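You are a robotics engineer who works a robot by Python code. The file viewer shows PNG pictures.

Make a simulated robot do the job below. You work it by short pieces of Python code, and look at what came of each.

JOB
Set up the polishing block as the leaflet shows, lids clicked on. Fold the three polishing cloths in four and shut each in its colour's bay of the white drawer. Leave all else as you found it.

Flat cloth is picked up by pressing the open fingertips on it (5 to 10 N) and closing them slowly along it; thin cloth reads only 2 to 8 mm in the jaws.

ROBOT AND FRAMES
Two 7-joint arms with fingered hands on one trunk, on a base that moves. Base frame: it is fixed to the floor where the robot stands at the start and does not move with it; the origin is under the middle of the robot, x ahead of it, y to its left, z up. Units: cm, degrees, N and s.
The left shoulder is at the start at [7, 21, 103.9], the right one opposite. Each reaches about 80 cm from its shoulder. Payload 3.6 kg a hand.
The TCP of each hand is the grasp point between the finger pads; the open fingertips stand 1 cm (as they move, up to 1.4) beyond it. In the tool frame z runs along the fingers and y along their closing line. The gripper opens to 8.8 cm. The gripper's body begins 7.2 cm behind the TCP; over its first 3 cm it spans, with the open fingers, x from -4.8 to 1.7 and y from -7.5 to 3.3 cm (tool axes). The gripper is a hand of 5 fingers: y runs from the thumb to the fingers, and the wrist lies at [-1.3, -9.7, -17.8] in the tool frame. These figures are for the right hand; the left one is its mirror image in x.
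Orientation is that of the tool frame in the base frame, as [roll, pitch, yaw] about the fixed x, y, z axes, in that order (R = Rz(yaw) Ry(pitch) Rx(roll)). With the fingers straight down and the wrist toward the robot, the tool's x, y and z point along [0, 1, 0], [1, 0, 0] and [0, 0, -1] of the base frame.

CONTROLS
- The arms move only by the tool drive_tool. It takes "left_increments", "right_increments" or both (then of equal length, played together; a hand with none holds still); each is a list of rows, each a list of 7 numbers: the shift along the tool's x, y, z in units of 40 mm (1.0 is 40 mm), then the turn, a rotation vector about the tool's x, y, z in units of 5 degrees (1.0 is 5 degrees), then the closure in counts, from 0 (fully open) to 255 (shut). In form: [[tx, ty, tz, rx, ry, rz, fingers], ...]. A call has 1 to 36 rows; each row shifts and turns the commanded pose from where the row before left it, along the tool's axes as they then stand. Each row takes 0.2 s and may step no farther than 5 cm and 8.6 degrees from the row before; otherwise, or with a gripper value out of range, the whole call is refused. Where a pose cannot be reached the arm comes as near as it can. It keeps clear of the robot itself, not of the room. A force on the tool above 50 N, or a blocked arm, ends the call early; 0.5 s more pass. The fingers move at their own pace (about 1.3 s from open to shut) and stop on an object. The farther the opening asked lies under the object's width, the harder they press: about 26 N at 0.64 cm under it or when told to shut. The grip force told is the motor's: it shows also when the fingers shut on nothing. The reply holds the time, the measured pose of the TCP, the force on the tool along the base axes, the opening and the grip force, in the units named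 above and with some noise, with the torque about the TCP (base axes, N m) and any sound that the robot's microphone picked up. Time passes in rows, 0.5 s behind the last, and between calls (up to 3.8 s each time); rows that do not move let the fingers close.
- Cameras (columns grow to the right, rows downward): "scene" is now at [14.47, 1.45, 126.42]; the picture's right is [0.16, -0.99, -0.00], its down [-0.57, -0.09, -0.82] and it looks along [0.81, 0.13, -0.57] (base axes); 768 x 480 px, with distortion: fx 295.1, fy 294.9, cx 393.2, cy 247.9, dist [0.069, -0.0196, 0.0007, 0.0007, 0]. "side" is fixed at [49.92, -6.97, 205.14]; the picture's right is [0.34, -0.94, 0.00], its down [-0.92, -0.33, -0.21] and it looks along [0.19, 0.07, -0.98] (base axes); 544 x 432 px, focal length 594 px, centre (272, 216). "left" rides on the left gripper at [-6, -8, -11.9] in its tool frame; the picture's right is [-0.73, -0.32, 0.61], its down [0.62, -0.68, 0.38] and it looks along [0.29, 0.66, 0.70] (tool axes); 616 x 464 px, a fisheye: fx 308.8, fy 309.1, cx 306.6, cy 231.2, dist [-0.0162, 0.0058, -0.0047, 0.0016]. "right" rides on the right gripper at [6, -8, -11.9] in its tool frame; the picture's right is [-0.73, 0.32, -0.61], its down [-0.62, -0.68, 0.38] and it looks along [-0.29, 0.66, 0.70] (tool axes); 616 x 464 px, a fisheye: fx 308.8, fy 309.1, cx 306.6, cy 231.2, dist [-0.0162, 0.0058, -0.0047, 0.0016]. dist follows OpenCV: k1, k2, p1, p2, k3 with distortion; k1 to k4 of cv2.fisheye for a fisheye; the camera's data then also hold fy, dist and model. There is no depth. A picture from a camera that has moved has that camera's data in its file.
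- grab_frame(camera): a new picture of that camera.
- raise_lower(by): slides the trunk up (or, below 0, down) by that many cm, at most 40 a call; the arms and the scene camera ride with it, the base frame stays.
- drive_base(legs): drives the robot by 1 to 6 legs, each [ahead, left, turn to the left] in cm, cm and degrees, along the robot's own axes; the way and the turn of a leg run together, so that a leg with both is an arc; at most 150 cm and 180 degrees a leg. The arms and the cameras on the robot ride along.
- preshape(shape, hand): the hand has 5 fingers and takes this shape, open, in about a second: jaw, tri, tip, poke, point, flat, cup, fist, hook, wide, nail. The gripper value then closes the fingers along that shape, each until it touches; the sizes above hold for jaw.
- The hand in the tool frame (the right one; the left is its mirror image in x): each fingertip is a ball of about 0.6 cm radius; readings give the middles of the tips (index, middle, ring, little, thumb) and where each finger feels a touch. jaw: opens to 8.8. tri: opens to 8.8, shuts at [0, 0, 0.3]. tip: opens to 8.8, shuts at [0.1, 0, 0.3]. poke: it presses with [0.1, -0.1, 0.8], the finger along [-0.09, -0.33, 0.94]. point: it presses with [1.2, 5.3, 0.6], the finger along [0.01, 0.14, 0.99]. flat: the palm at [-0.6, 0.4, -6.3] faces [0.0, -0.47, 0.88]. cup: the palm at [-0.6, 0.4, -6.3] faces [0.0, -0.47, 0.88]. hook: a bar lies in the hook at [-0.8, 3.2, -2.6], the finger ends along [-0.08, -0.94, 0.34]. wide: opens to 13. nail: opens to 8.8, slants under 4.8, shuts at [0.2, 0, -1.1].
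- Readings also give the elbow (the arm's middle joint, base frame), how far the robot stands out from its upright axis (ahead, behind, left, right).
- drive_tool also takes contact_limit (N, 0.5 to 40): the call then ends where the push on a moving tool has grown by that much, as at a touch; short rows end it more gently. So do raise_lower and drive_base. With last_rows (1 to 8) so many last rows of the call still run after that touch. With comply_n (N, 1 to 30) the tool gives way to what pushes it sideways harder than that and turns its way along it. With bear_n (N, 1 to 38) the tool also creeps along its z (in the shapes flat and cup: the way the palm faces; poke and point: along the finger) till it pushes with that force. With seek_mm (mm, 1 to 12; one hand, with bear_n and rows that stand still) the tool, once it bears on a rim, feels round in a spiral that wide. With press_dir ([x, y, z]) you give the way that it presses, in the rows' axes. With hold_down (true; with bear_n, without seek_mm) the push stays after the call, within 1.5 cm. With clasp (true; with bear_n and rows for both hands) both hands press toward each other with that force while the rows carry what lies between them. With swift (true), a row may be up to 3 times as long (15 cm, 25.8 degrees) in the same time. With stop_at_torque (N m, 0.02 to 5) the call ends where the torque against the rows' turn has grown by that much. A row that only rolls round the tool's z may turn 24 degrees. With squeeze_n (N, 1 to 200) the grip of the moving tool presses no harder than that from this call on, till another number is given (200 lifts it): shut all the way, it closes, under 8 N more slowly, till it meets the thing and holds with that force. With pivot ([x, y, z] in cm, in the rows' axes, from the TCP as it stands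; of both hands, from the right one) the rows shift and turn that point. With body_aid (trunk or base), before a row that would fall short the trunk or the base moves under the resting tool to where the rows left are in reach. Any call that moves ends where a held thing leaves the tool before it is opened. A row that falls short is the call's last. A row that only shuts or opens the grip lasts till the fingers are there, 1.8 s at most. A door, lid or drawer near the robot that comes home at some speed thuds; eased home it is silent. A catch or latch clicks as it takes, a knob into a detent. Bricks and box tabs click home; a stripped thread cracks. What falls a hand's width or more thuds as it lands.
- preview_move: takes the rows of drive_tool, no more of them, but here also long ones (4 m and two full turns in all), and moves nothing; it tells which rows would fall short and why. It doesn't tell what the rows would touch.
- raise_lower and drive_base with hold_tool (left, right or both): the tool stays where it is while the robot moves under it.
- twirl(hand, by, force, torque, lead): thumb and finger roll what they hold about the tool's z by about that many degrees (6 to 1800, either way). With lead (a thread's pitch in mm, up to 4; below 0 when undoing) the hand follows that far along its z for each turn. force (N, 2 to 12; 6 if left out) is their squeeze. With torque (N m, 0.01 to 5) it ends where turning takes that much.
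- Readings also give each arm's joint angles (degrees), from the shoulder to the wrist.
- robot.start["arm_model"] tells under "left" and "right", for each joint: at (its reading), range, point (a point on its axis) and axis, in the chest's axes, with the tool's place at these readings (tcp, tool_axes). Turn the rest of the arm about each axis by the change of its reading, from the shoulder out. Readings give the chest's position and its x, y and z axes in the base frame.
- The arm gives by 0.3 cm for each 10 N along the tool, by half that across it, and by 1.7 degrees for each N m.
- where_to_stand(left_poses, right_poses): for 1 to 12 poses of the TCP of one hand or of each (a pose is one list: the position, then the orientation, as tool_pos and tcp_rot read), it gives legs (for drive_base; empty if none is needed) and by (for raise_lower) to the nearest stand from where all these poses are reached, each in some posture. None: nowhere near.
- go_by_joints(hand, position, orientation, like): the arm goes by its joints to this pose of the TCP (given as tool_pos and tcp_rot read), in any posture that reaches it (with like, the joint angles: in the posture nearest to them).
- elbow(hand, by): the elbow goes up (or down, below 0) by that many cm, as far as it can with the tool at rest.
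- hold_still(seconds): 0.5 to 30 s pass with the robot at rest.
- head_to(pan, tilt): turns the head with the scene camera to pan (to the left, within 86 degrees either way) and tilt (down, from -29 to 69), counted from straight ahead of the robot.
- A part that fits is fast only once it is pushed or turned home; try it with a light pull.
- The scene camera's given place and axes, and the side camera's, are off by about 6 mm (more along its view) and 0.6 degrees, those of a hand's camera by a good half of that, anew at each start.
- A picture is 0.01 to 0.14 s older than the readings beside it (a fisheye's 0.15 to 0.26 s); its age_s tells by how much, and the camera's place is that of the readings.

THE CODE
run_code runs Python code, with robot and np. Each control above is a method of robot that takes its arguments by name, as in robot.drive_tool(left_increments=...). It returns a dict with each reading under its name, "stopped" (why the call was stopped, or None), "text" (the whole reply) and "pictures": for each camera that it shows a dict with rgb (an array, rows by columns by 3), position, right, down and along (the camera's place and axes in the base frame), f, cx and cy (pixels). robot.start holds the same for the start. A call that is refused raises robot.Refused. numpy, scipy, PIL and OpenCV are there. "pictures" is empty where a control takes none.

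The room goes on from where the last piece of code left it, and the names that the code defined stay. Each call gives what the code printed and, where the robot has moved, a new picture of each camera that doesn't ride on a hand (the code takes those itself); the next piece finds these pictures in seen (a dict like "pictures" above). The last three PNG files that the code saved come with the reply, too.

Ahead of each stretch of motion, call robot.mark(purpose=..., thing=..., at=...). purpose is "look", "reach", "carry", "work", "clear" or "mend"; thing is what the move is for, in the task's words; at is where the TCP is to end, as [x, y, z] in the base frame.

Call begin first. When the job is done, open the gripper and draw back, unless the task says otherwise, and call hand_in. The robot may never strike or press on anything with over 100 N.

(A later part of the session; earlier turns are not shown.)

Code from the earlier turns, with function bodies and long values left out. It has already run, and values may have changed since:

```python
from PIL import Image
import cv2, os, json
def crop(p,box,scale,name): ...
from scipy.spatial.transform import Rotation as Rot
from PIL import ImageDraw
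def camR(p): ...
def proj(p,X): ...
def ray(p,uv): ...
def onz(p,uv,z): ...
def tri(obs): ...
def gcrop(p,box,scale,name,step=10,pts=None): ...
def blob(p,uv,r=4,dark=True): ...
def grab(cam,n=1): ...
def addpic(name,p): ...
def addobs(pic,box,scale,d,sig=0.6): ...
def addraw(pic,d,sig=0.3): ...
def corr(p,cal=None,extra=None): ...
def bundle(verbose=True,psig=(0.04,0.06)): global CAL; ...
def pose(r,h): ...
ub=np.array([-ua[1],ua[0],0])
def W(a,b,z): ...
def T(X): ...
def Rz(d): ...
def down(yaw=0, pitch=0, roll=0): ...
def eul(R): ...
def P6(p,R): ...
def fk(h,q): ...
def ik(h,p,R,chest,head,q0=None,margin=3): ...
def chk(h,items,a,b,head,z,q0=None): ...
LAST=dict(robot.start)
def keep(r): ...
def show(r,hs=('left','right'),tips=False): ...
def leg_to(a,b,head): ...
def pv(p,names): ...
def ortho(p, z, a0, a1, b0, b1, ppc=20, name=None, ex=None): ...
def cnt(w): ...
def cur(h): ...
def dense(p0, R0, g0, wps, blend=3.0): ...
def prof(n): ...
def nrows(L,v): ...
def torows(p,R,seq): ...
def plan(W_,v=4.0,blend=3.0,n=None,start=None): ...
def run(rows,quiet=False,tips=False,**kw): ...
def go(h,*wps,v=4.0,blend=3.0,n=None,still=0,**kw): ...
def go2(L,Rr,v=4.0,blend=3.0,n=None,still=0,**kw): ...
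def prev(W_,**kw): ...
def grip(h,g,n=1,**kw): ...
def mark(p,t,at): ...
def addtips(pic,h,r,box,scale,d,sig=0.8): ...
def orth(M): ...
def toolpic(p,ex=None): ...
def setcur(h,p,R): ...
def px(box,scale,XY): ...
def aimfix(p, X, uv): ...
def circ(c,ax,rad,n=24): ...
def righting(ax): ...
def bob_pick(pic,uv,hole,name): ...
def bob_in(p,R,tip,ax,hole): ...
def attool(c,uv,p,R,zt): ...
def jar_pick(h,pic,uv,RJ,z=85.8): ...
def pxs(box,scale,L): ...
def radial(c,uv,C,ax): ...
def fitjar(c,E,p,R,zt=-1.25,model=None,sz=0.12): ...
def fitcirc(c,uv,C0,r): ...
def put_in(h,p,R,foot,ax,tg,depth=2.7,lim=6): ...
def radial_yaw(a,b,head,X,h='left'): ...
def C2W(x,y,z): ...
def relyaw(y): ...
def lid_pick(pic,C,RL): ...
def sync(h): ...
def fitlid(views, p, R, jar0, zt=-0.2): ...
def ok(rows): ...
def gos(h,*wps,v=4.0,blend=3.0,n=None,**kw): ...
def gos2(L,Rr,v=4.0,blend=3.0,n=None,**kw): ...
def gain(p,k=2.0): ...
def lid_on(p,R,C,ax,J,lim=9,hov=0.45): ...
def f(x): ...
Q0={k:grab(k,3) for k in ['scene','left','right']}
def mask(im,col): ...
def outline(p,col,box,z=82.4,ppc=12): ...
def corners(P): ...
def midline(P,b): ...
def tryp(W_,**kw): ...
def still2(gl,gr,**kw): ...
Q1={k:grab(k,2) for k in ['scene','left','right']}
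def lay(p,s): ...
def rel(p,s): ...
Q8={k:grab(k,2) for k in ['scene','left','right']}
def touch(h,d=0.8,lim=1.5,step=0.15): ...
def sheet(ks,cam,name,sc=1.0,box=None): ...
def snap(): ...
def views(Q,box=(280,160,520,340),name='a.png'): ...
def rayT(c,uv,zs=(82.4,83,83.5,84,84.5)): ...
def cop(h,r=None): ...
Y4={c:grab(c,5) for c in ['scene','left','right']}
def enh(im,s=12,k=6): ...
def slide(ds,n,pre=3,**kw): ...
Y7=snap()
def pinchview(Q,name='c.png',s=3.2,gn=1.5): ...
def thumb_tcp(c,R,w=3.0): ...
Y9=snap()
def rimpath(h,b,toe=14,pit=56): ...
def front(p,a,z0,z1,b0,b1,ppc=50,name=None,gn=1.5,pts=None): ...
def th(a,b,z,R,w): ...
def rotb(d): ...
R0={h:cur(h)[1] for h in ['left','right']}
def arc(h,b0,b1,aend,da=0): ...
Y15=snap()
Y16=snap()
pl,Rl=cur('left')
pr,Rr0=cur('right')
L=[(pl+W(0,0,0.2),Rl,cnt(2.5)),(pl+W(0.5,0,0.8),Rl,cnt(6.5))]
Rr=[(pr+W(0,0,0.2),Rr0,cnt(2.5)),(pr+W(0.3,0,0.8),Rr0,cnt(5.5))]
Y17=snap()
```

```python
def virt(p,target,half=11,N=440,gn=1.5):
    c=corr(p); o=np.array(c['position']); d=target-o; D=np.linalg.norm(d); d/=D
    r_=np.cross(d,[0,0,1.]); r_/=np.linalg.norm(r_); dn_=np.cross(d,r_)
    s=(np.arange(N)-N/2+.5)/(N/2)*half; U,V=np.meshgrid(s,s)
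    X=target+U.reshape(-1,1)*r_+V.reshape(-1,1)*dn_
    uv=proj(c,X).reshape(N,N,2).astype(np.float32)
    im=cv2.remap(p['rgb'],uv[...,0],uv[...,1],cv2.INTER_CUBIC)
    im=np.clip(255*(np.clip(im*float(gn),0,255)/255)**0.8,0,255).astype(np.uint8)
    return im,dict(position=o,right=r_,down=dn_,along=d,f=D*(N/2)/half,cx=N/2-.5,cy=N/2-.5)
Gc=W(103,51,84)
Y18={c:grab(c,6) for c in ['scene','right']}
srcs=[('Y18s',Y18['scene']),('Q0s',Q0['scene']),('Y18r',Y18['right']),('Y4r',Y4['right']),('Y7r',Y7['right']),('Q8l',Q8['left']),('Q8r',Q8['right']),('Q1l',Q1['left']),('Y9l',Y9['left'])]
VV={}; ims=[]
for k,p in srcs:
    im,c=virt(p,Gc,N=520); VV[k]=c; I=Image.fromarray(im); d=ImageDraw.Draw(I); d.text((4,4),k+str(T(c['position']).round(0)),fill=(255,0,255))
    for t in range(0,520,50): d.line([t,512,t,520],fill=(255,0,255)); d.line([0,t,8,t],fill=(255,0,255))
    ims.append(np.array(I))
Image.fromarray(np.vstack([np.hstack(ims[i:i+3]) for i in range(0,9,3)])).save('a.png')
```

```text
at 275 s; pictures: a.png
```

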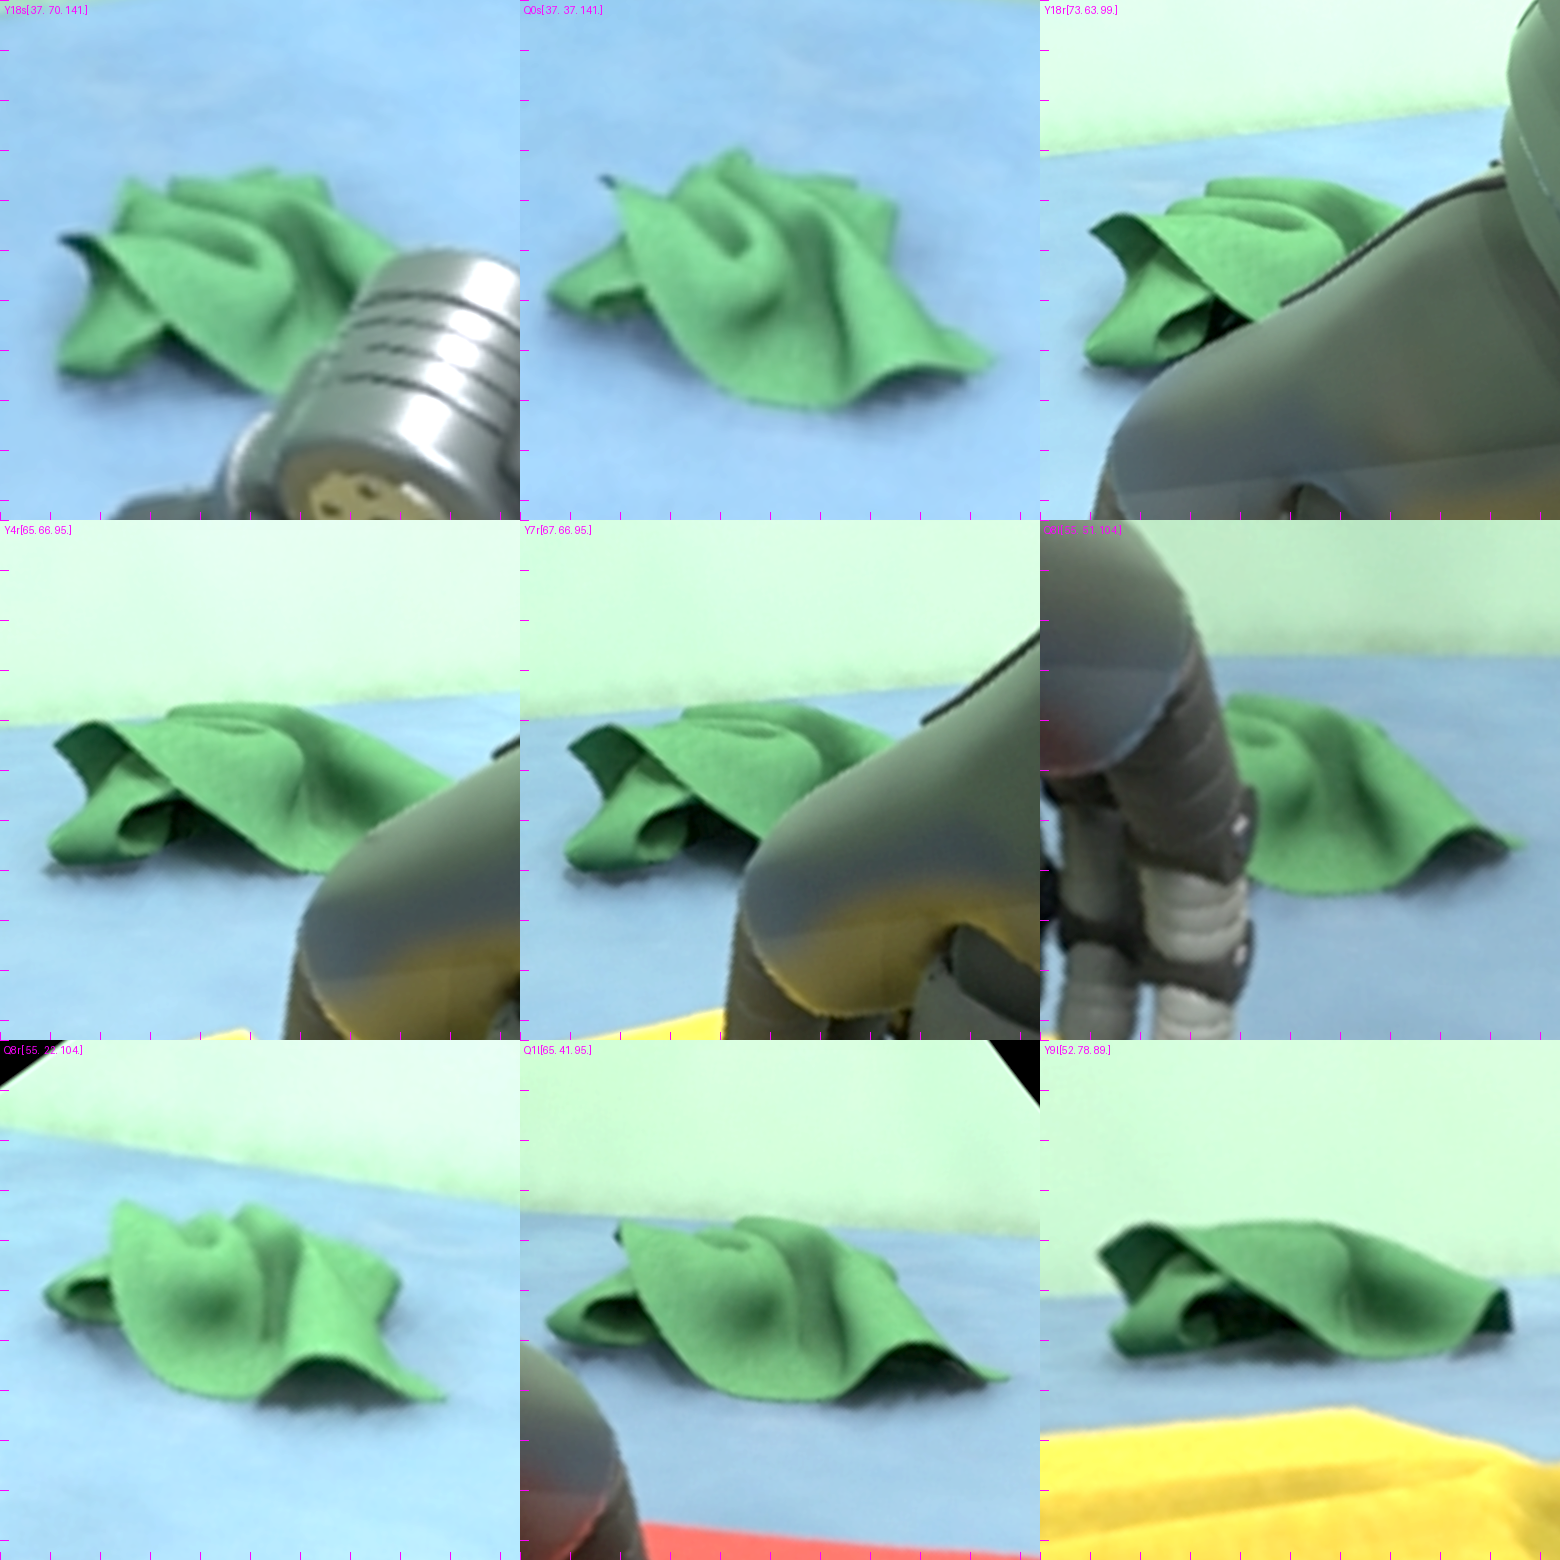

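```python
def vray(c,uv):
    d=c['along']+(uv[0]-c['cx'])/c['f']*c['right']+(uv[1]-c['cy'])/c['f']*c['down']; return d/np.linalg.norm(d)
def vproj(c,X):
    d=X-c['position']; z=d@c['along']; return np.array([c['cx']+c['f']*(d@c['right'])/z,c['cy']+c['f']*(d@c['down'])/z])
def vtri(obs,V=None):
    V=V or VV; A=np.zeros((3,3)); b=np.zeros(3)
    for k,uv in obs.items():
        d=vray(V[k],uv); M=np.eye(3)-np.outer(d,d); A+=M; b+=M@V[k]['position']
    X=np.linalg.solve(A,b); return T(X).round(2),{k:(vproj(V[k],X)-uv).round(0).tolist() for k,uv in obs.items()}
print('Lcorner',vtri({'Y18r':(49,231),'Y4r':(54,225),'Y7r':(49,227),'Y18s':(60,238),'Q0s':(80,180),'Y9l':(58,212),'Q1l':(95,196)}))
print('Ltop',vtri({'Y18r':(88,214),'Y4r':(96,201),'Y7r':(92,205),'Y18s':(85,234),'Q0s':(98,184),'Y9l':(108,183),'Q1l':(104,181),'Q8r':(124,160)}))
print('Rcorner',vtri({'Q0s':(475,360),'Q8l':(485,326),'Q8r':(447,358),'Q1l':(489,338)}))
print('arch',vtri({'Q8r':(332,316),'Q1l':(400,303),'Q8l':(428,308),'Q0s':(410,368),'Y9l':(462,250)}))
print('archL',vtri({'Q8r':(255,358),'Q1l':(315,358),'Q8l':(362,362),'Q0s':(320,406)}))
print('archR',vtri({'Q8r':(412,358),'Q1l':(466,343),'Q8l':(470,334),'Q0s':(450,376)}))
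print('lobe',vtri({'Y18r':(45,352),'Y4r':(48,326),'Y7r':(45,335),'Y18s':(57,364),'Q0s':(28,295),'Q1l':(26,285),'Q8r':(44,256)}))
# points along the exposed edge, by curves in three views
def vcurve(k0,pts,others):
    out=[]
    for uv in pts:
        d=vray(VV[k0],uv); o=VV[k0]['position']; best=None
        for t in np.arange(25,75,0.05):
            X=o+t*d; e=0
            for k,C in others.items():
                q=vproj(VV[k],X); C=np.array(C,float); A=C[:-1]; B=C[1:]; s=np.clip(((q-A)*(B-A)).sum(1)/((B-A)**2).sum(1),0,1)
                e+=np.min(np.linalg.norm(A+s[:,None]*(B-A)-q,axis=1))**2
            if best is None or e<best[0]: best=(e,X)
        out.append(T(best[1])); print(uv,T(best[1]).round(1),round(best[0]**.5,1))
    return np.array(out)
E=vcurve('Q1l',[(104,200),(112,240),(130,280),(160,325),(200,352),(250,361),(300,361),(335,345),(365,315),(400,303),(430,315),(460,339)],
 {'Q0s':[(98,184),(104,235),(125,285),(160,345),(200,385),(250,405),(310,409),(345,392),(380,372),(415,367),(450,376),(475,360)],
  'Y18s':[(85,234),(110,262),(165,325),(230,375),(270,395),(330,400),(400,350),(450,300)],
  'Q8r':[(118,162),(110,220),(113,275),(135,320),(170,348),(220,358),(255,358),(285,332),(315,317),(345,319),(380,338),(412,358),(447,358)]})
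print(np.cumsum(np.linalg.norm(np.diff(E,axis=0),axis=1)).round(1))
```

```text
Lcorner (array([104.58,  59.27,  85.93]), {'Y18r': [2.0, 1.0], 'Y4r': [0.0, -2.0], 'Y7r': [5.0, -1.0], 'Y18s': [-3.0, -2.0], 'Q0s': [-1.0, -4.0], 'Y9l': [2.0, 5.0], 'Q1l': [-4.0, 1.0]})
Ltop (array([102.94,  58.01,  87.13]), {'Y18r': [1.0, -0.0], 'Y4r': [-3.0, -2.0], 'Y7r': [1.0, -3.0], 'Y18s': [9.0, -2.0], 'Q0s': [-3.0, -3.0], 'Y9l': [-3.0, 5.0], 'Q1l': [-2.0, -2.0], 'Q8r': [-1.0, 5.0]})
Rcorner (array([101.01,  41.47,  82.03]), {'Q0s': [-1.0, -3.0], 'Q8l': [4.0, -5.0], 'Q8r': [-2.0, 8.0], 'Q1l': [-3.0, 0.0]})
arch (array([97.46, 44.36, 84.42]), {'Q8r': [3.0, 7.0], 'Q1l': [4.0, -2.0], 'Q8l': [7.0, -3.0], 'Q0s': [-16.0, -6.0], 'Y9l': [4.0, 3.0]})
archL (array([96.27, 47.17, 82.62]), {'Q8r': [-2.0, 5.0], 'Q1l': [3.0, -4.0], 'Q8l': [-0.0, -0.0], 'Q0s': [-2.0, -1.0]})
archR (array([99.61, 42.32, 82.31]), {'Q8r': [-3.0, 9.0], 'Q1l': [-4.0, -1.0], 'Q8l': [5.0, -4.0], 'Q0s': [-0.0, -5.0]})
lobe (array([100.13,  60.47,  83.06]), {'Y18r': [1.0, 3.0], 'Y4r': [0.0, 1.0], 'Y7r': [5.0, -2.0], 'Y18s': [-2.0, -2.0], 'Q0s': [-2.0, -6.0], 'Q1l': [-1.0, -1.0], 'Q8r': [-1.0, 5.0]})
(104, 200) [102.   57.5  86.4] 6.7
(112, 240) [100.1  56.4  85.2] 4.7
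(130, 280) [98.2 54.9 84.2] 5.7
(160, 325) [97.5 53.5 82.7] 3.0
(200, 352) [96.8 51.7 82.1] 5.5
(250, 361) [96.1 49.6 82.2] 8.1
(300, 361) [96.8 47.9 82.1] 11.8
(335, 345) [96.8 46.7 82.8] 12.5
(365, 315) [96.8 45.6 84. ] 10.2
(400, 303) [97.5 44.5 84.3] 11.1
(430, 315) [98.8 43.5 83.5] 14.4
(460, 339) [100.6  42.4  82.1] 23.5
[ 2.6  5.2  7.3  9.4 11.6 13.4 14.9 16.5 17.8 19.7 22.2]
at 275 s; pictures: none, as the robot has not moved
```

```python
S_,e=vtri({'Y4r':(86,272),'Y18r':(85,275),'Y7r':(84,275),'Y9l':(90,255),'Y18s':(90,280)}); print(S_,e)
C_=np.array([104.58,59.27,85.93]); Lt=np.array([102.94,58.01,87.13])
u=(Lt-C_)/np.linalg.norm(Lt-C_); s_=(S_-C_); s_-=u*(s_@u); s_/=np.linalg.norm(s_); n_=np.cross(u,s_); n_*=np.sign(n_[0]); print(u,s_,n_)
def RT(z,y):
    z=W(*z); z/=np.linalg.norm(z); y=W(*y); y-=z*(y@z); y/=np.linalg.norm(y); return np.stack([np.cross(y,z),y,z],1)
RgL=RT(s_,n_); RgR=down(38,45)
q0={h:np.array(LAST[h+'_joint angles']) for h in ['left','right']}
for ba,cz in [(31,121.6),(33,121.6),(31,115),(33,115)]:
    print(ba,cz)
    print('  L',chk('left',[('grip',W(104,58.2,86),RgL),('hang',W(80,50,110),down(-10,50)),('far',W(92,50,96),down(-10,20)),('end',W(79,50,84),down(-10,40))],ba,52,0,cz,q0['left']))
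    print('  R',chk('right',[('grip',W(99,44.5,84),RgR),('hang',W(80,29,110),down(10,50)),('far',W(92,29,96),down(10,20)),('end',W(79,29,84),down(10,40))],ba,52,0,cz,q0['right']))
```

```text
[103.44  58.33  84.25] {'Y4r': [-1.0, -4.0], 'Y18r': [-1.0, 3.0], 'Y7r': [1.0, -4.0], 'Y9l': [3.0, 5.0], 'Y18s': [-3.0, -0.0]}
[-0.69 -0.53  0.5 ] [-0.38 -0.32 -0.86] [ 0.62 -0.79  0.02]
31 121.6
  L grip:e9.2 m9(j4) elz112 | hang:e0.0 m13(j4) elz92 | far:e0.0 m11(j6) elz98 | end:e0.0 m16(j2) elz91
  R grip:e0.0 m44(j2) elz101 | hang:e0.4 m3(j4) elz98 | far:e0.0 m24(j6) elz101 | end:e0.0 m32(j4) elz94
33 121.6
  L grip:e7.6 m9(j4) elz112 | hang:e0.0 m10(j4) elz92 | far:e0.0 m9(j6) elz97 | end:e0.0 m16(j2) elz92
  R grip:e0.0 m48(j2) elz101 | hang:e2.1 m3(j4) elz96 | far:e0.0 m24(j6) elz101 | end:e0.0 m30(j4) elz94
31 115
  L grip:e7.8 m9(j4) elz108 | hang:e0.0 m3(j6) elz89 | far:e0.0 m3(j6) elz98 | end:e0.0 m18(j2) elz85
  R grip:e0.0 m53(j2) elz98 | hang:e1.5 m3(j4) elz94 | far:e0.0 m16(j6) elz97 | end:e0.0 m21(j4) elz88
33 115
  L grip:e6.2 m9(j4) elz108 | hang:e0.0 m3(j6) elz88 | far:e0.0 m3(j6) elz103 | end:e0.0 m16(j2) elz85
  R grip:e0.0 m55(j2) elz97 | hang:e3.3 m3(j4) elz92 | far:e0.0 m15(j6) elz97 | end:e0.0 m18(j4) elz89
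at 275 s; pictures: none, as the robot has not moved
```

```python
RgL=RT((0.35,-0.6,-0.72),(0.75,-0.3,0.6)); RgR=down(40,52)
PL=W(104.0,58.1,85.6)
preL=PL-5.5*RgL[:,2]; preR=W(95.4,42.2,87.9)
print('L',chk('left',[('pre',preL,RgL),('grip',PL,RgL)],33,52,0,115.1,q0['left']))
print('R',chk('right',[('pre',preR,RgR),('grip',W(100,46,85.3),RgR)],33,52,0,115.1,q0['right']))
x,y,hd=LAST['robot x, y, heading']; base=T([x,y,0]); print(base,hd)
off=W(33-base[0],52-base[1],-6.5)
pl,Rl=cur('left'); pr,Rr0=cur('right')
L=[(pl+W(1,0,3.5),Rl,cnt(6)),(preL-off,RgL,cnt(2.6))]; Rr=[(pr+W(0.5,0,3.5),Rr0,cnt(5)),(preR-off,RgR,cnt(4.5))]
print(tryp({'left':L,'right':Rr}))
```

```text
L pre:e0.0 m38(j2) elz93 | grip:e0.0 m47(j2) elz103
R pre:e0.0 m58(j4) elz96 | grip:e0.0 m51(j2) elz96
[24.52 70.22  0.  ] 19.4
every row is in reach
at 275 s; pictures: scene, side
```

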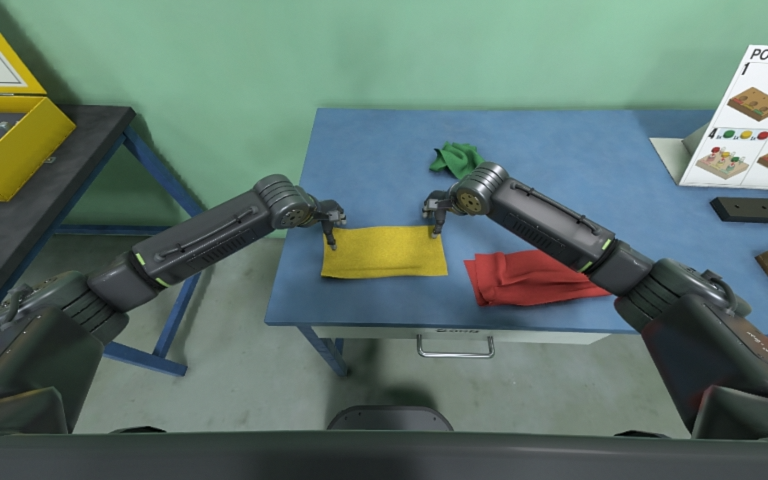

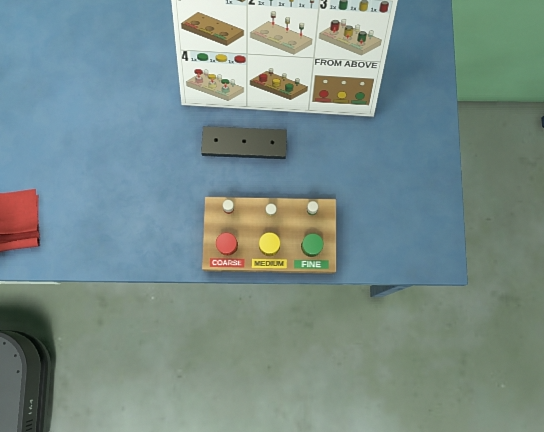

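```python
mark('reach','green polishing cloth',preL)
r=gos2(L,Rr)
Y19=snap()
r=keep(robot.drive_base(legs=[leg_to(33,52,0)])); show(r); x,y,hd=LAST['robot x, y, heading']; print(T([x,y,0]),hd,LAST['chest position'])
G0=snap(); views(G0,(280,110,520,330))
ortho(Y19['scene'],82.5,55,92,20,92,14,'b.png')
```

```text
t 278.5 stopped None
  left T [93.92 79.78 96.14] rot [-31.4 -31.   28.7] F [0.73 0.59 0.  ] M [ 0.01 -0.   -0.03] w 2.71 gf 0.0 q [48.5, 29.1, -49.2, 67.5, 104.2, -21.1, -34.6]
  right T [86.9  60.24 94.34] rot [-49.9  18.3 -37.3] F [0.54 0.03 0.9 ] M [0.   0.01 0.04] w 4.47 gf 0.0 q [36.3, 40.9, -54.7, 88.2, 22.8, 6.1, 29.4]
  > left joints allow a turn about the tool's z of: [40.0, 0.0]
  > right joints allow a turn about the tool's z of: [60.0, -270.0]
t 280.8 stopped None
  left T [102.23  60.95  96.22] rot [-31.4 -31.2  29.1] F [ 0.35 -0.23  0.9 ] M [0.02 0.03 0.  ] w 2.71 gf 0.0 q [48.5, 29.3, -49.5, 67.8, 103.9, -20.9, -34.2]
  right T [95.17 41.69 94.32] rot [-49.9  18.  -36.9] F [-0.34  0.86 -0.5 ] M [-0.03  0.01  0.  ] w 4.47 gf 0.0 q [36.4, 40.9, -54.8, 88.2, 22.8, 6.1, 29.4]
[32.66 52.05  0.  ] 18.7 [14.33, 59.77, 121.64]
at 281 s; pictures: scene, side, a.png, b.png
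```

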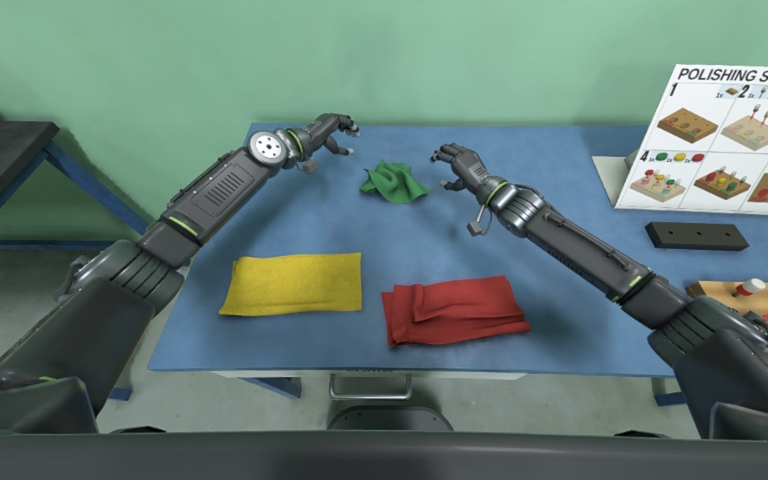

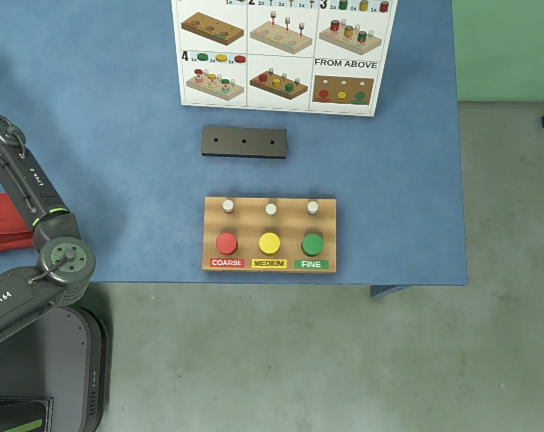

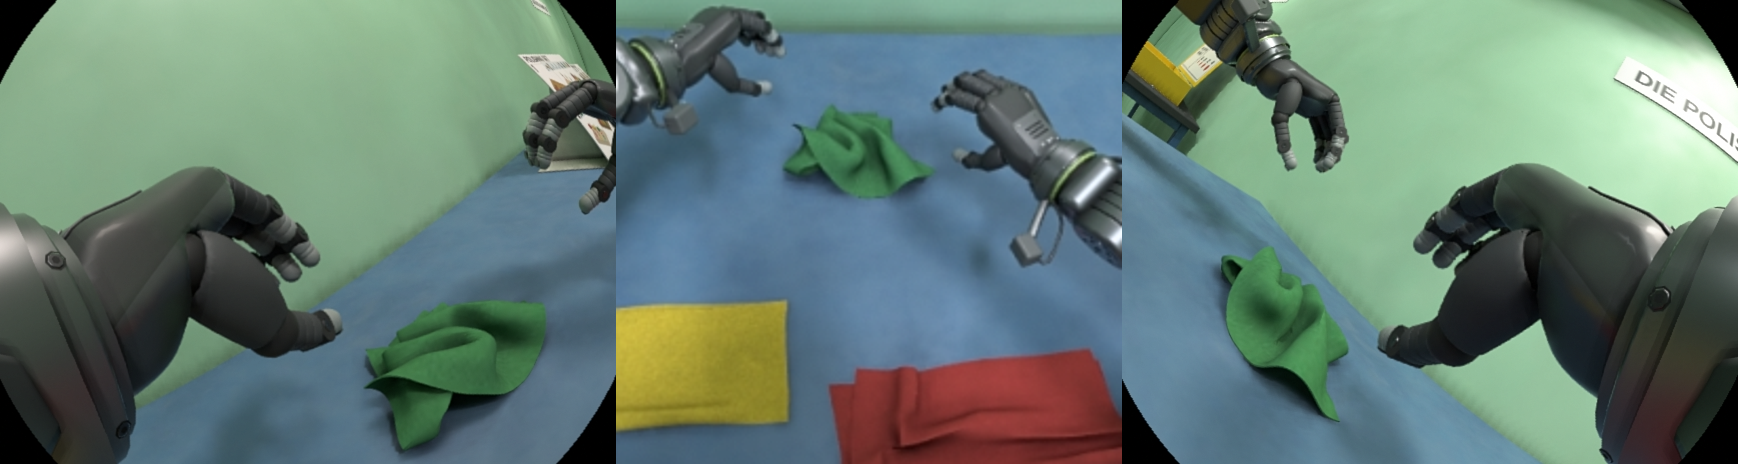

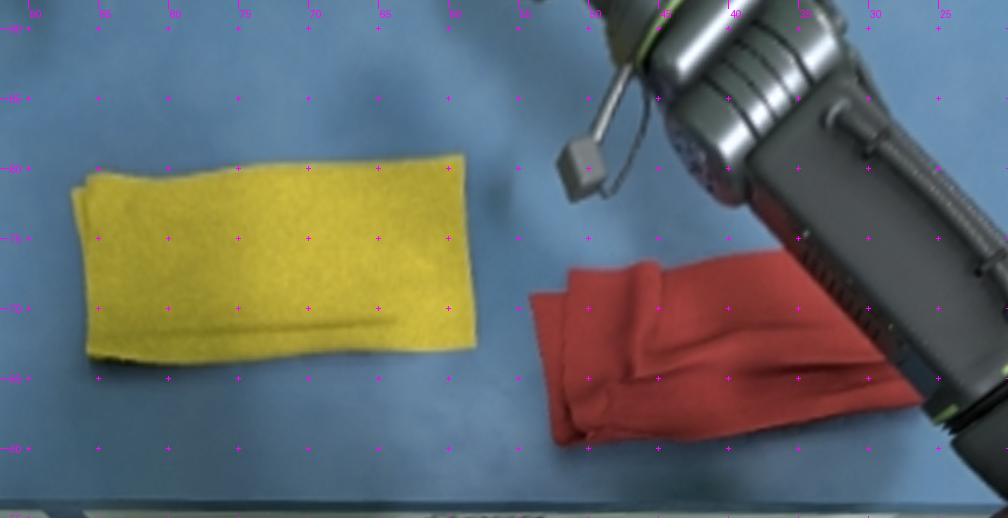

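```python
r=keep(robot.raise_lower(by=-6.5)); show(r,tips=True); print(LAST['chest position'])
for h in ['left','right']: sync(h); print(T(cur(h)[0]).round(2))
G1={c:grab(c,4) for c in ['scene','left','right']}
def vsheet(srcs,target,half,name,N=520,cols=3,gn=1.5):
    V={}; ims=[]
    for k,p in srcs:
        im,c=virt(p,target,half=half,N=N,gn=gn); V[k]=c; I=Image.fromarray(im); d=ImageDraw.Draw(I); d.text((4,4),k+str(T(c['position']).round(0)),fill=(255,0,255))
        for t in range(0,N,50):
            d.line([t,N-8,t,N],fill=(255,0,255)); d.line([0,t,8,t],fill=(255,0,255)); d.text((t+2,N-20),str(t),fill=(255,0,255)); d.text((10,t+6),str(t),fill=(255,0,255))
        ims.append(np.array(I))
    while len(ims)%cols: ims.append(ims[0]*0)
    Image.fromarray(np.vstack([np.hstack(ims[i:i+cols]) for i in range(0,len(ims),cols)])).save(name); return V
VL=vsheet([('G1l',G1['left']),('G0l',G0['left']),('Y19l',Y19['left']),('Y19r',Y19['right']),('G1s',G1['scene']),('G1r',G1['right'])],W(103,58,85.5),5.5,'a.png')
VR=vsheet([('G1r',G1['right']),('G0r',G0['right']),('G1s',G1['scene']),('Y19r',Y19['right']),('G1l',G1['left']),('Q8r',Q8['right'])],W(98.5,44.5,83.5),5.5,'b.png')
```

```text
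t 282.3 stopped None
  left T [102.21  60.76  89.65] rot [-31.4 -31.   29. ] F [-0.05  0.76 -0.4 ] M [-0.02 -0.    0.02] w 2.71 gf 0.1 q [48.6, 29.3, -49.6, 67.8, 103.9, -20.9, -34.0]
   tips [[-0.51, 1.91, 0.29], [0.91, 1.89, 0.3], [2.35, 1.97, -0.05], [3.61, 2.07, -0.98], [0.05, -2.07, 0.25]]
  right T [95.15 41.54 87.89] rot [-49.9  18.  -36.9] F [ 0.62 -0.96 -0.6 ] M [ 0.   -0.02  0.  ] w 4.47 gf 0.1 q [36.4, 41.1, -54.7, 88.3, 22.8, 6.0, 29.5]
   tips [[0.54, 2.84, 0.29], [-0.87, 2.88, 0.42], [-2.33, 2.89, 0.02], [-3.55, 3.01, -1.0], [0.0, -2.93, 0.34]]
[14.46, 59.81, 115.23]
[102.17  60.88  89.69]
[95.11 41.53 87.9 ]
at 282 s; pictures: scene, side, a.png, b.png
```

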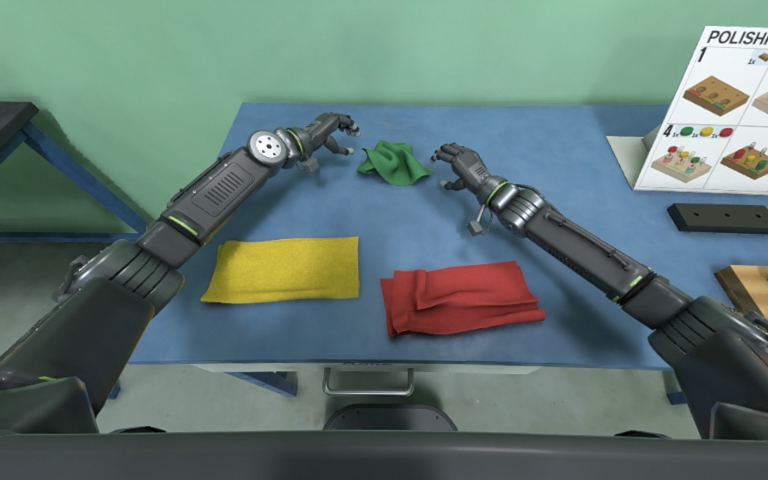

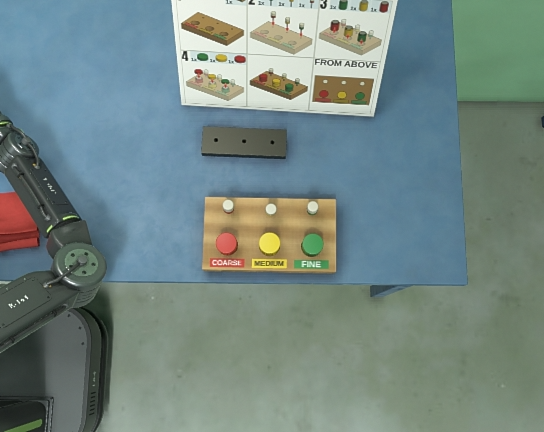

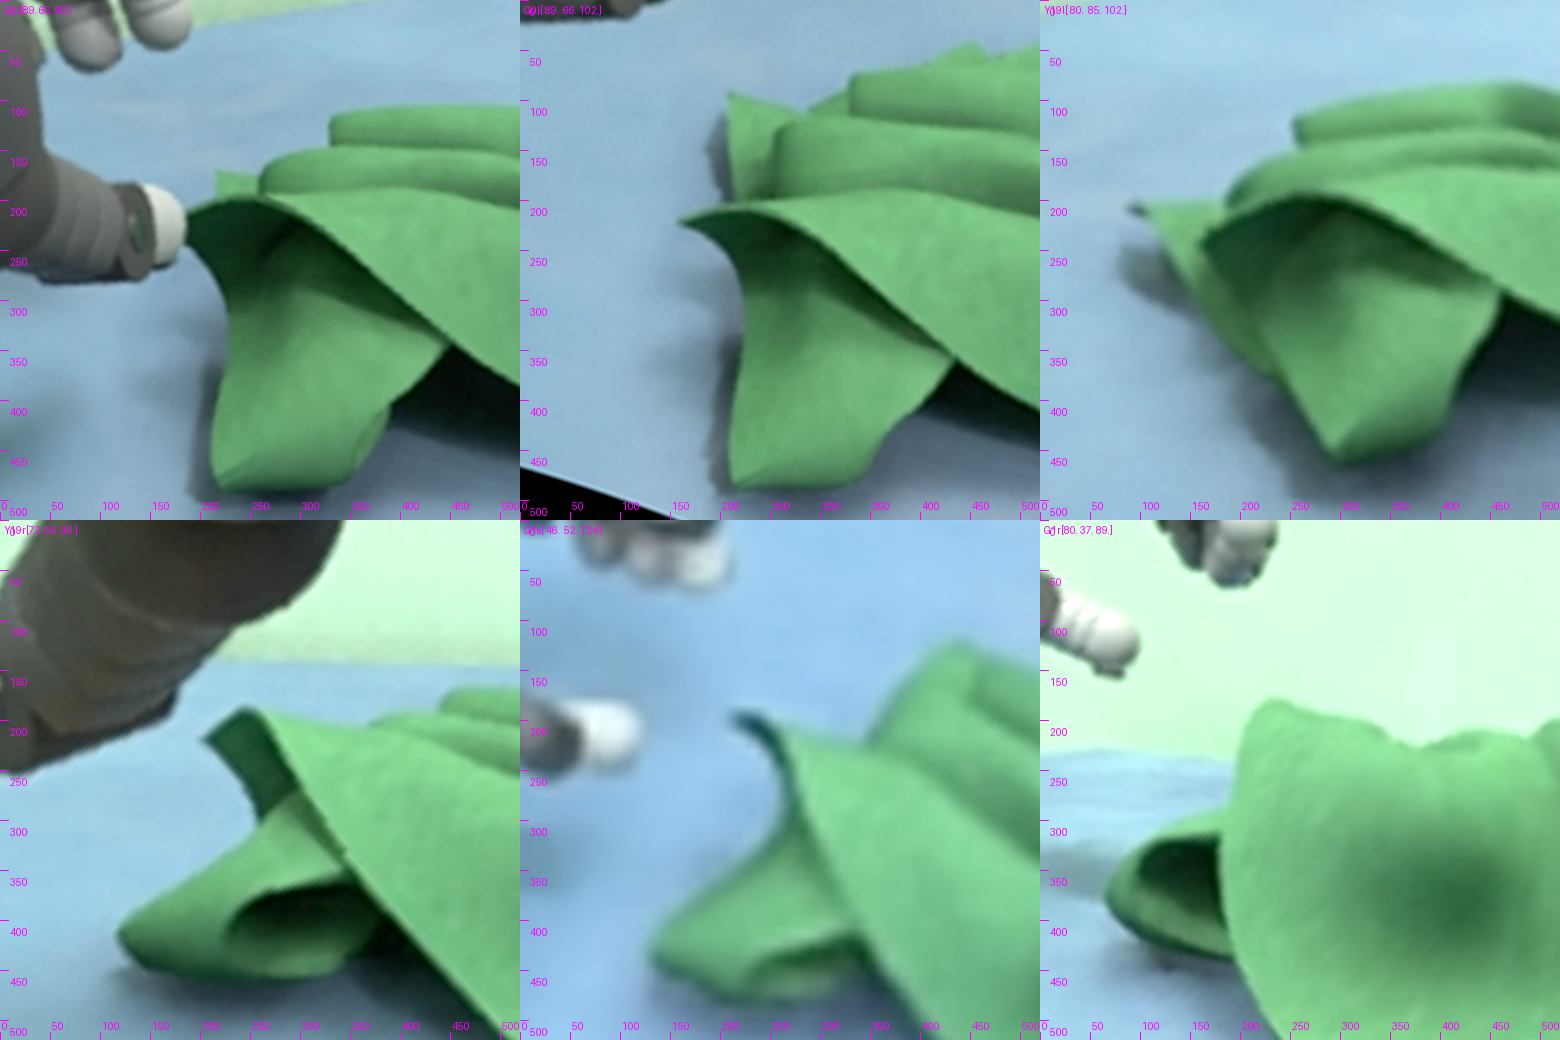

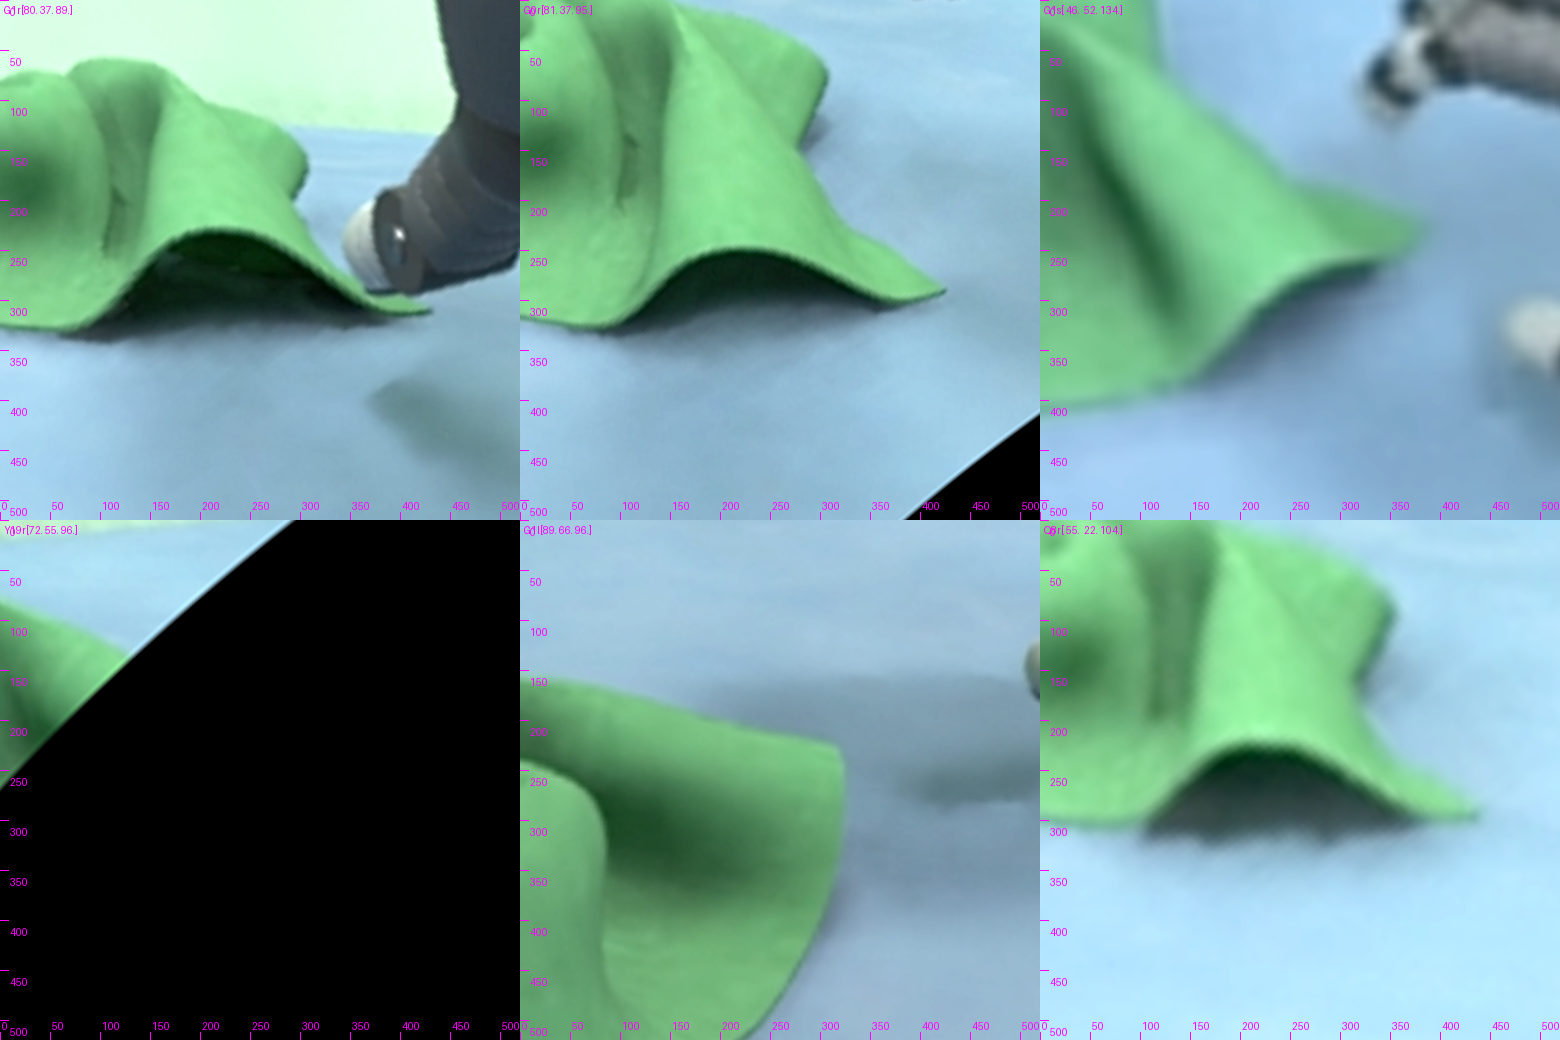

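```python
def vcurve(V,k0,pts,others,rng=(10,40)):
    out=[]; ts=np.arange(*rng,0.03)
    for uv in pts:
        d=vray(V[k0],uv); o=V[k0]['position']; X=o+ts[:,None]*d; e=np.zeros(len(ts))
        for k,C in others.items():
            c=V[k]; D=X-c['position']; z=D@c['along']; q=np.stack([c['cx']+c['f']*(D@c['right'])/z,c['cy']+c['f']*(D@c['down'])/z],1)
            C=np.array(C,float); A=C[:-1][None]; B=C[1:][None]; Q_=q[:,None]; s=np.clip(((Q_-A)*(B-A)).sum(2)/((B-A)**2).sum(2),0,1)
            e+=np.linalg.norm(A+s[...,None]*(B-A)-Q_,axis=2).min(1)**2
        i=e.argmin(); out.append(T(X[i])); print(uv,T(X[i]).round(2),round(e[i]**.5,1))
    return np.array(out)
print('LC',vtri({'G0l':(158,222),'Y19l':(160,242),'Y19r':(203,219),'G1s':(207,197)},VL))
print('front'); EF=vcurve(VL,'G0l',[(185,208),(225,202),(265,212),(310,245),(370,305)],{'Y19l':[(160,242),(190,213),(235,196),(275,192),(330,208),(400,250),(465,290)],'Y19r':[(203,219),(225,200),(248,186),(268,200),(300,268),(345,332),(450,470)],'G1s':[(207,197),(225,190),(255,205),(275,250),(300,330),(340,400),(400,500)]})
print('side'); ES=vcurve(VL,'G0l',[(190,230),(215,255),(224,290),(220,350),(210,430),(212,482)],{'Y19l':[(160,242),(185,285),(215,330),(250,395),(295,460)],'G1l':[(182,228),(210,262),(228,305),(226,360),(213,430),(218,485)],'G1s':[(207,197),(245,225),(262,270),(250,310),(180,380),(128,430)]})
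print('RC',vtri({'G1r':(432,311),'G0r':(425,291),'G1s':(395,230),'Q8r':(440,295)},VR))
ER=vcurve(VR,'G1r',[(70,330),(100,310),(130,272),(165,242),(215,230),(265,240),(310,268),(355,300),(395,311)],{'G0r':[(0,320),(85,327),(120,305),(150,272),(190,252),(230,248),(280,260),(330,287),(370,301),(425,291)],'G1s':[(50,395),(150,378),(190,335),(230,290),(280,268),(330,260),(370,252),(395,230)]})
```

```text
LC (array([104.65,  59.39,  85.86]), {'G0l': [7.0, 1.0], 'Y19l': [-3.0, 2.0], 'Y19r': [0.0, 1.0], 'G1s': [-4.0, -4.0]})
front
(185, 208) [104.5   58.97  86.21] 5.8
(225, 202) [103.63  58.46  86.84] 7.3
(265, 212) [102.72  58.03  87.11] 2.2
(310, 245) [101.65  57.62  86.9 ] 5.9
(370, 305) [100.28  57.05  86.17] 9.9
side
(190, 230) [104.83  58.74  85.18] 3.7
(215, 255) [104.74  58.2   84.21] 4.0
(224, 290) [104.2   58.27  83.59] 5.1
(220, 350) [102.94  59.04  83.2 ] 11.8
(210, 430) [101.19  60.2   83.09] 18.6
(212, 482) [100.07  60.74  83.03] 18.3
RC (array([100.39,  41.24,  82.36]), {'G1r': [-2.0, -7.0], 'G0r': [4.0, 1.0], 'G1s': [1.0, -5.0], 'Q8r': [-5.0, 11.0]})
(70, 330) [96.64 48.09 82.03] 1.2
(100, 310) [96.2  47.03 82.75] 3.0
(130, 272) [96.21 46.3  83.64] 1.3
(165, 242) [96.49 45.65 84.25] 0.3
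(215, 230) [96.97 44.79 84.47] 3.1
(265, 240) [97.48 43.95 84.23] 2.5
(310, 268) [98.24 43.27 83.52] 0.7
(355, 300) [99.23 42.6  82.62] 0.4
(395, 311) [99.82 41.87 82.29] 6.0
at 282 s; pictures: none, as the robot has not moved
```

```python
print('ridge2',vtri({'G0l':(257,140),'G1l':(262,175),'Y19l':(190,195),'G1s':(350,205)},VL))
C_=np.array([104.65,59.39,85.86]); u=np.array([-0.6,-0.55,0.58]); s_=np.array([0.05,-0.6,-0.8])
PL=W(*(C_+1.2*u+1.3*s_)); tL=PL-0.3*RgL[:,2]+0.2*RgL[:,1]
L=[(tL-W(*(3.0*s_+0.6*u)),RgL,cnt(1.9)),(tL,RgL,cnt(1.9))]
def th2(a,b,z,R,w): return W(a,b,z)-R@np.array([0,-(w/2+0.65),0.3])
Rr=[(th2(95.6,42.95,83.3,RgR,4.5),RgR,cnt(4.5)),(th2(98.9,45.35,83.3,RgR,4.5),RgR,cnt(4.5))]
mark('reach','green polishing cloth',tL)
print([T(w[0]).round(1) for w in L+Rr])
r=gos2(L,Rr,n=8,blend=1.0,tips=True)
for h in ['left','right']: sync(h); p,R=cur(h); print(T(p).round(2),T(p+R@np.array(LAST[h+'_fingertips'][4])).round(2),T(p+R@np.array(LAST[h+'_fingertips'][0])).round(2))
G2=snap(); pinchview(G2,gn=1.5)
_=vsheet([('l',G2['left']),('s',G2['scene']),('r',G2['right'])],W(103,58,85.5),5.5,'a.png')
_=vsheet([('r',G2['right']),('s',G2['scene']),('l',G2['left'])],W(98.5,44.5,83.5),5.5,'b.png')
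```

```text
ridge2 (array([106.2 ,  56.26,  85.43]), {'G0l': [1.0, 12.0], 'G1l': [-4.0, 10.0], 'Y19l': [12.0, 4.0], 'G1s': [5.0, -31.0]})
[array([104.2,  60.2,  87.9]), array([104. ,  58.1,  85.9]), array([96.8, 43.9, 85.8]), array([100.1,  46.3,  85.8])]
t 284.3 stopped None
  left T [104.14  58.22  85.66] rot [-31.4 -31.1  28.5] F [ 0.82 -0.07 -0.7 ] M [ 0.01 -0.01 -0.01] w 1.7 gf 0.2 q [47.3, 18.0, -42.5, 53.4, 108.1, -23.9, -50.2]
   tips [[-0.53, 1.58, 0.39], [0.91, 1.57, 0.41], [2.33, 1.61, 0.06], [3.66, 1.79, -1.02], [-0.06, -1.62, 0.27]]
  right T [100.08  46.34  85.68] rot [-49.9  18.  -36.9] F [ 0.85 -0.61  0.2 ] M [ 0.    0.   -0.01] w 4.47 gf 0.0 q [44.4, 28.2, -60.7, 69.8, 21.3, 10.5, 30.1]
   tips [[0.54, 2.84, 0.29], [-0.87, 2.88, 0.42], [-2.33, 2.89, 0.02], [-3.55, 3.01, -1.0], [0.0, -2.93, 0.34]]
  > left joints allow a turn about the tool's z of: [20.0, 0.0]
  > right joints allow a turn about the tool's z of: [50.0, -280.0]
[104.1   58.19  85.62] [102.95  58.46  84.47] [105.11  57.09  86.46]
[100.17  46.33  85.72] [98.99 45.35 83.2 ] [101.34  48.01  87.78]
at 284 s; pictures: scene, side, c.png, a.png, b.png
```

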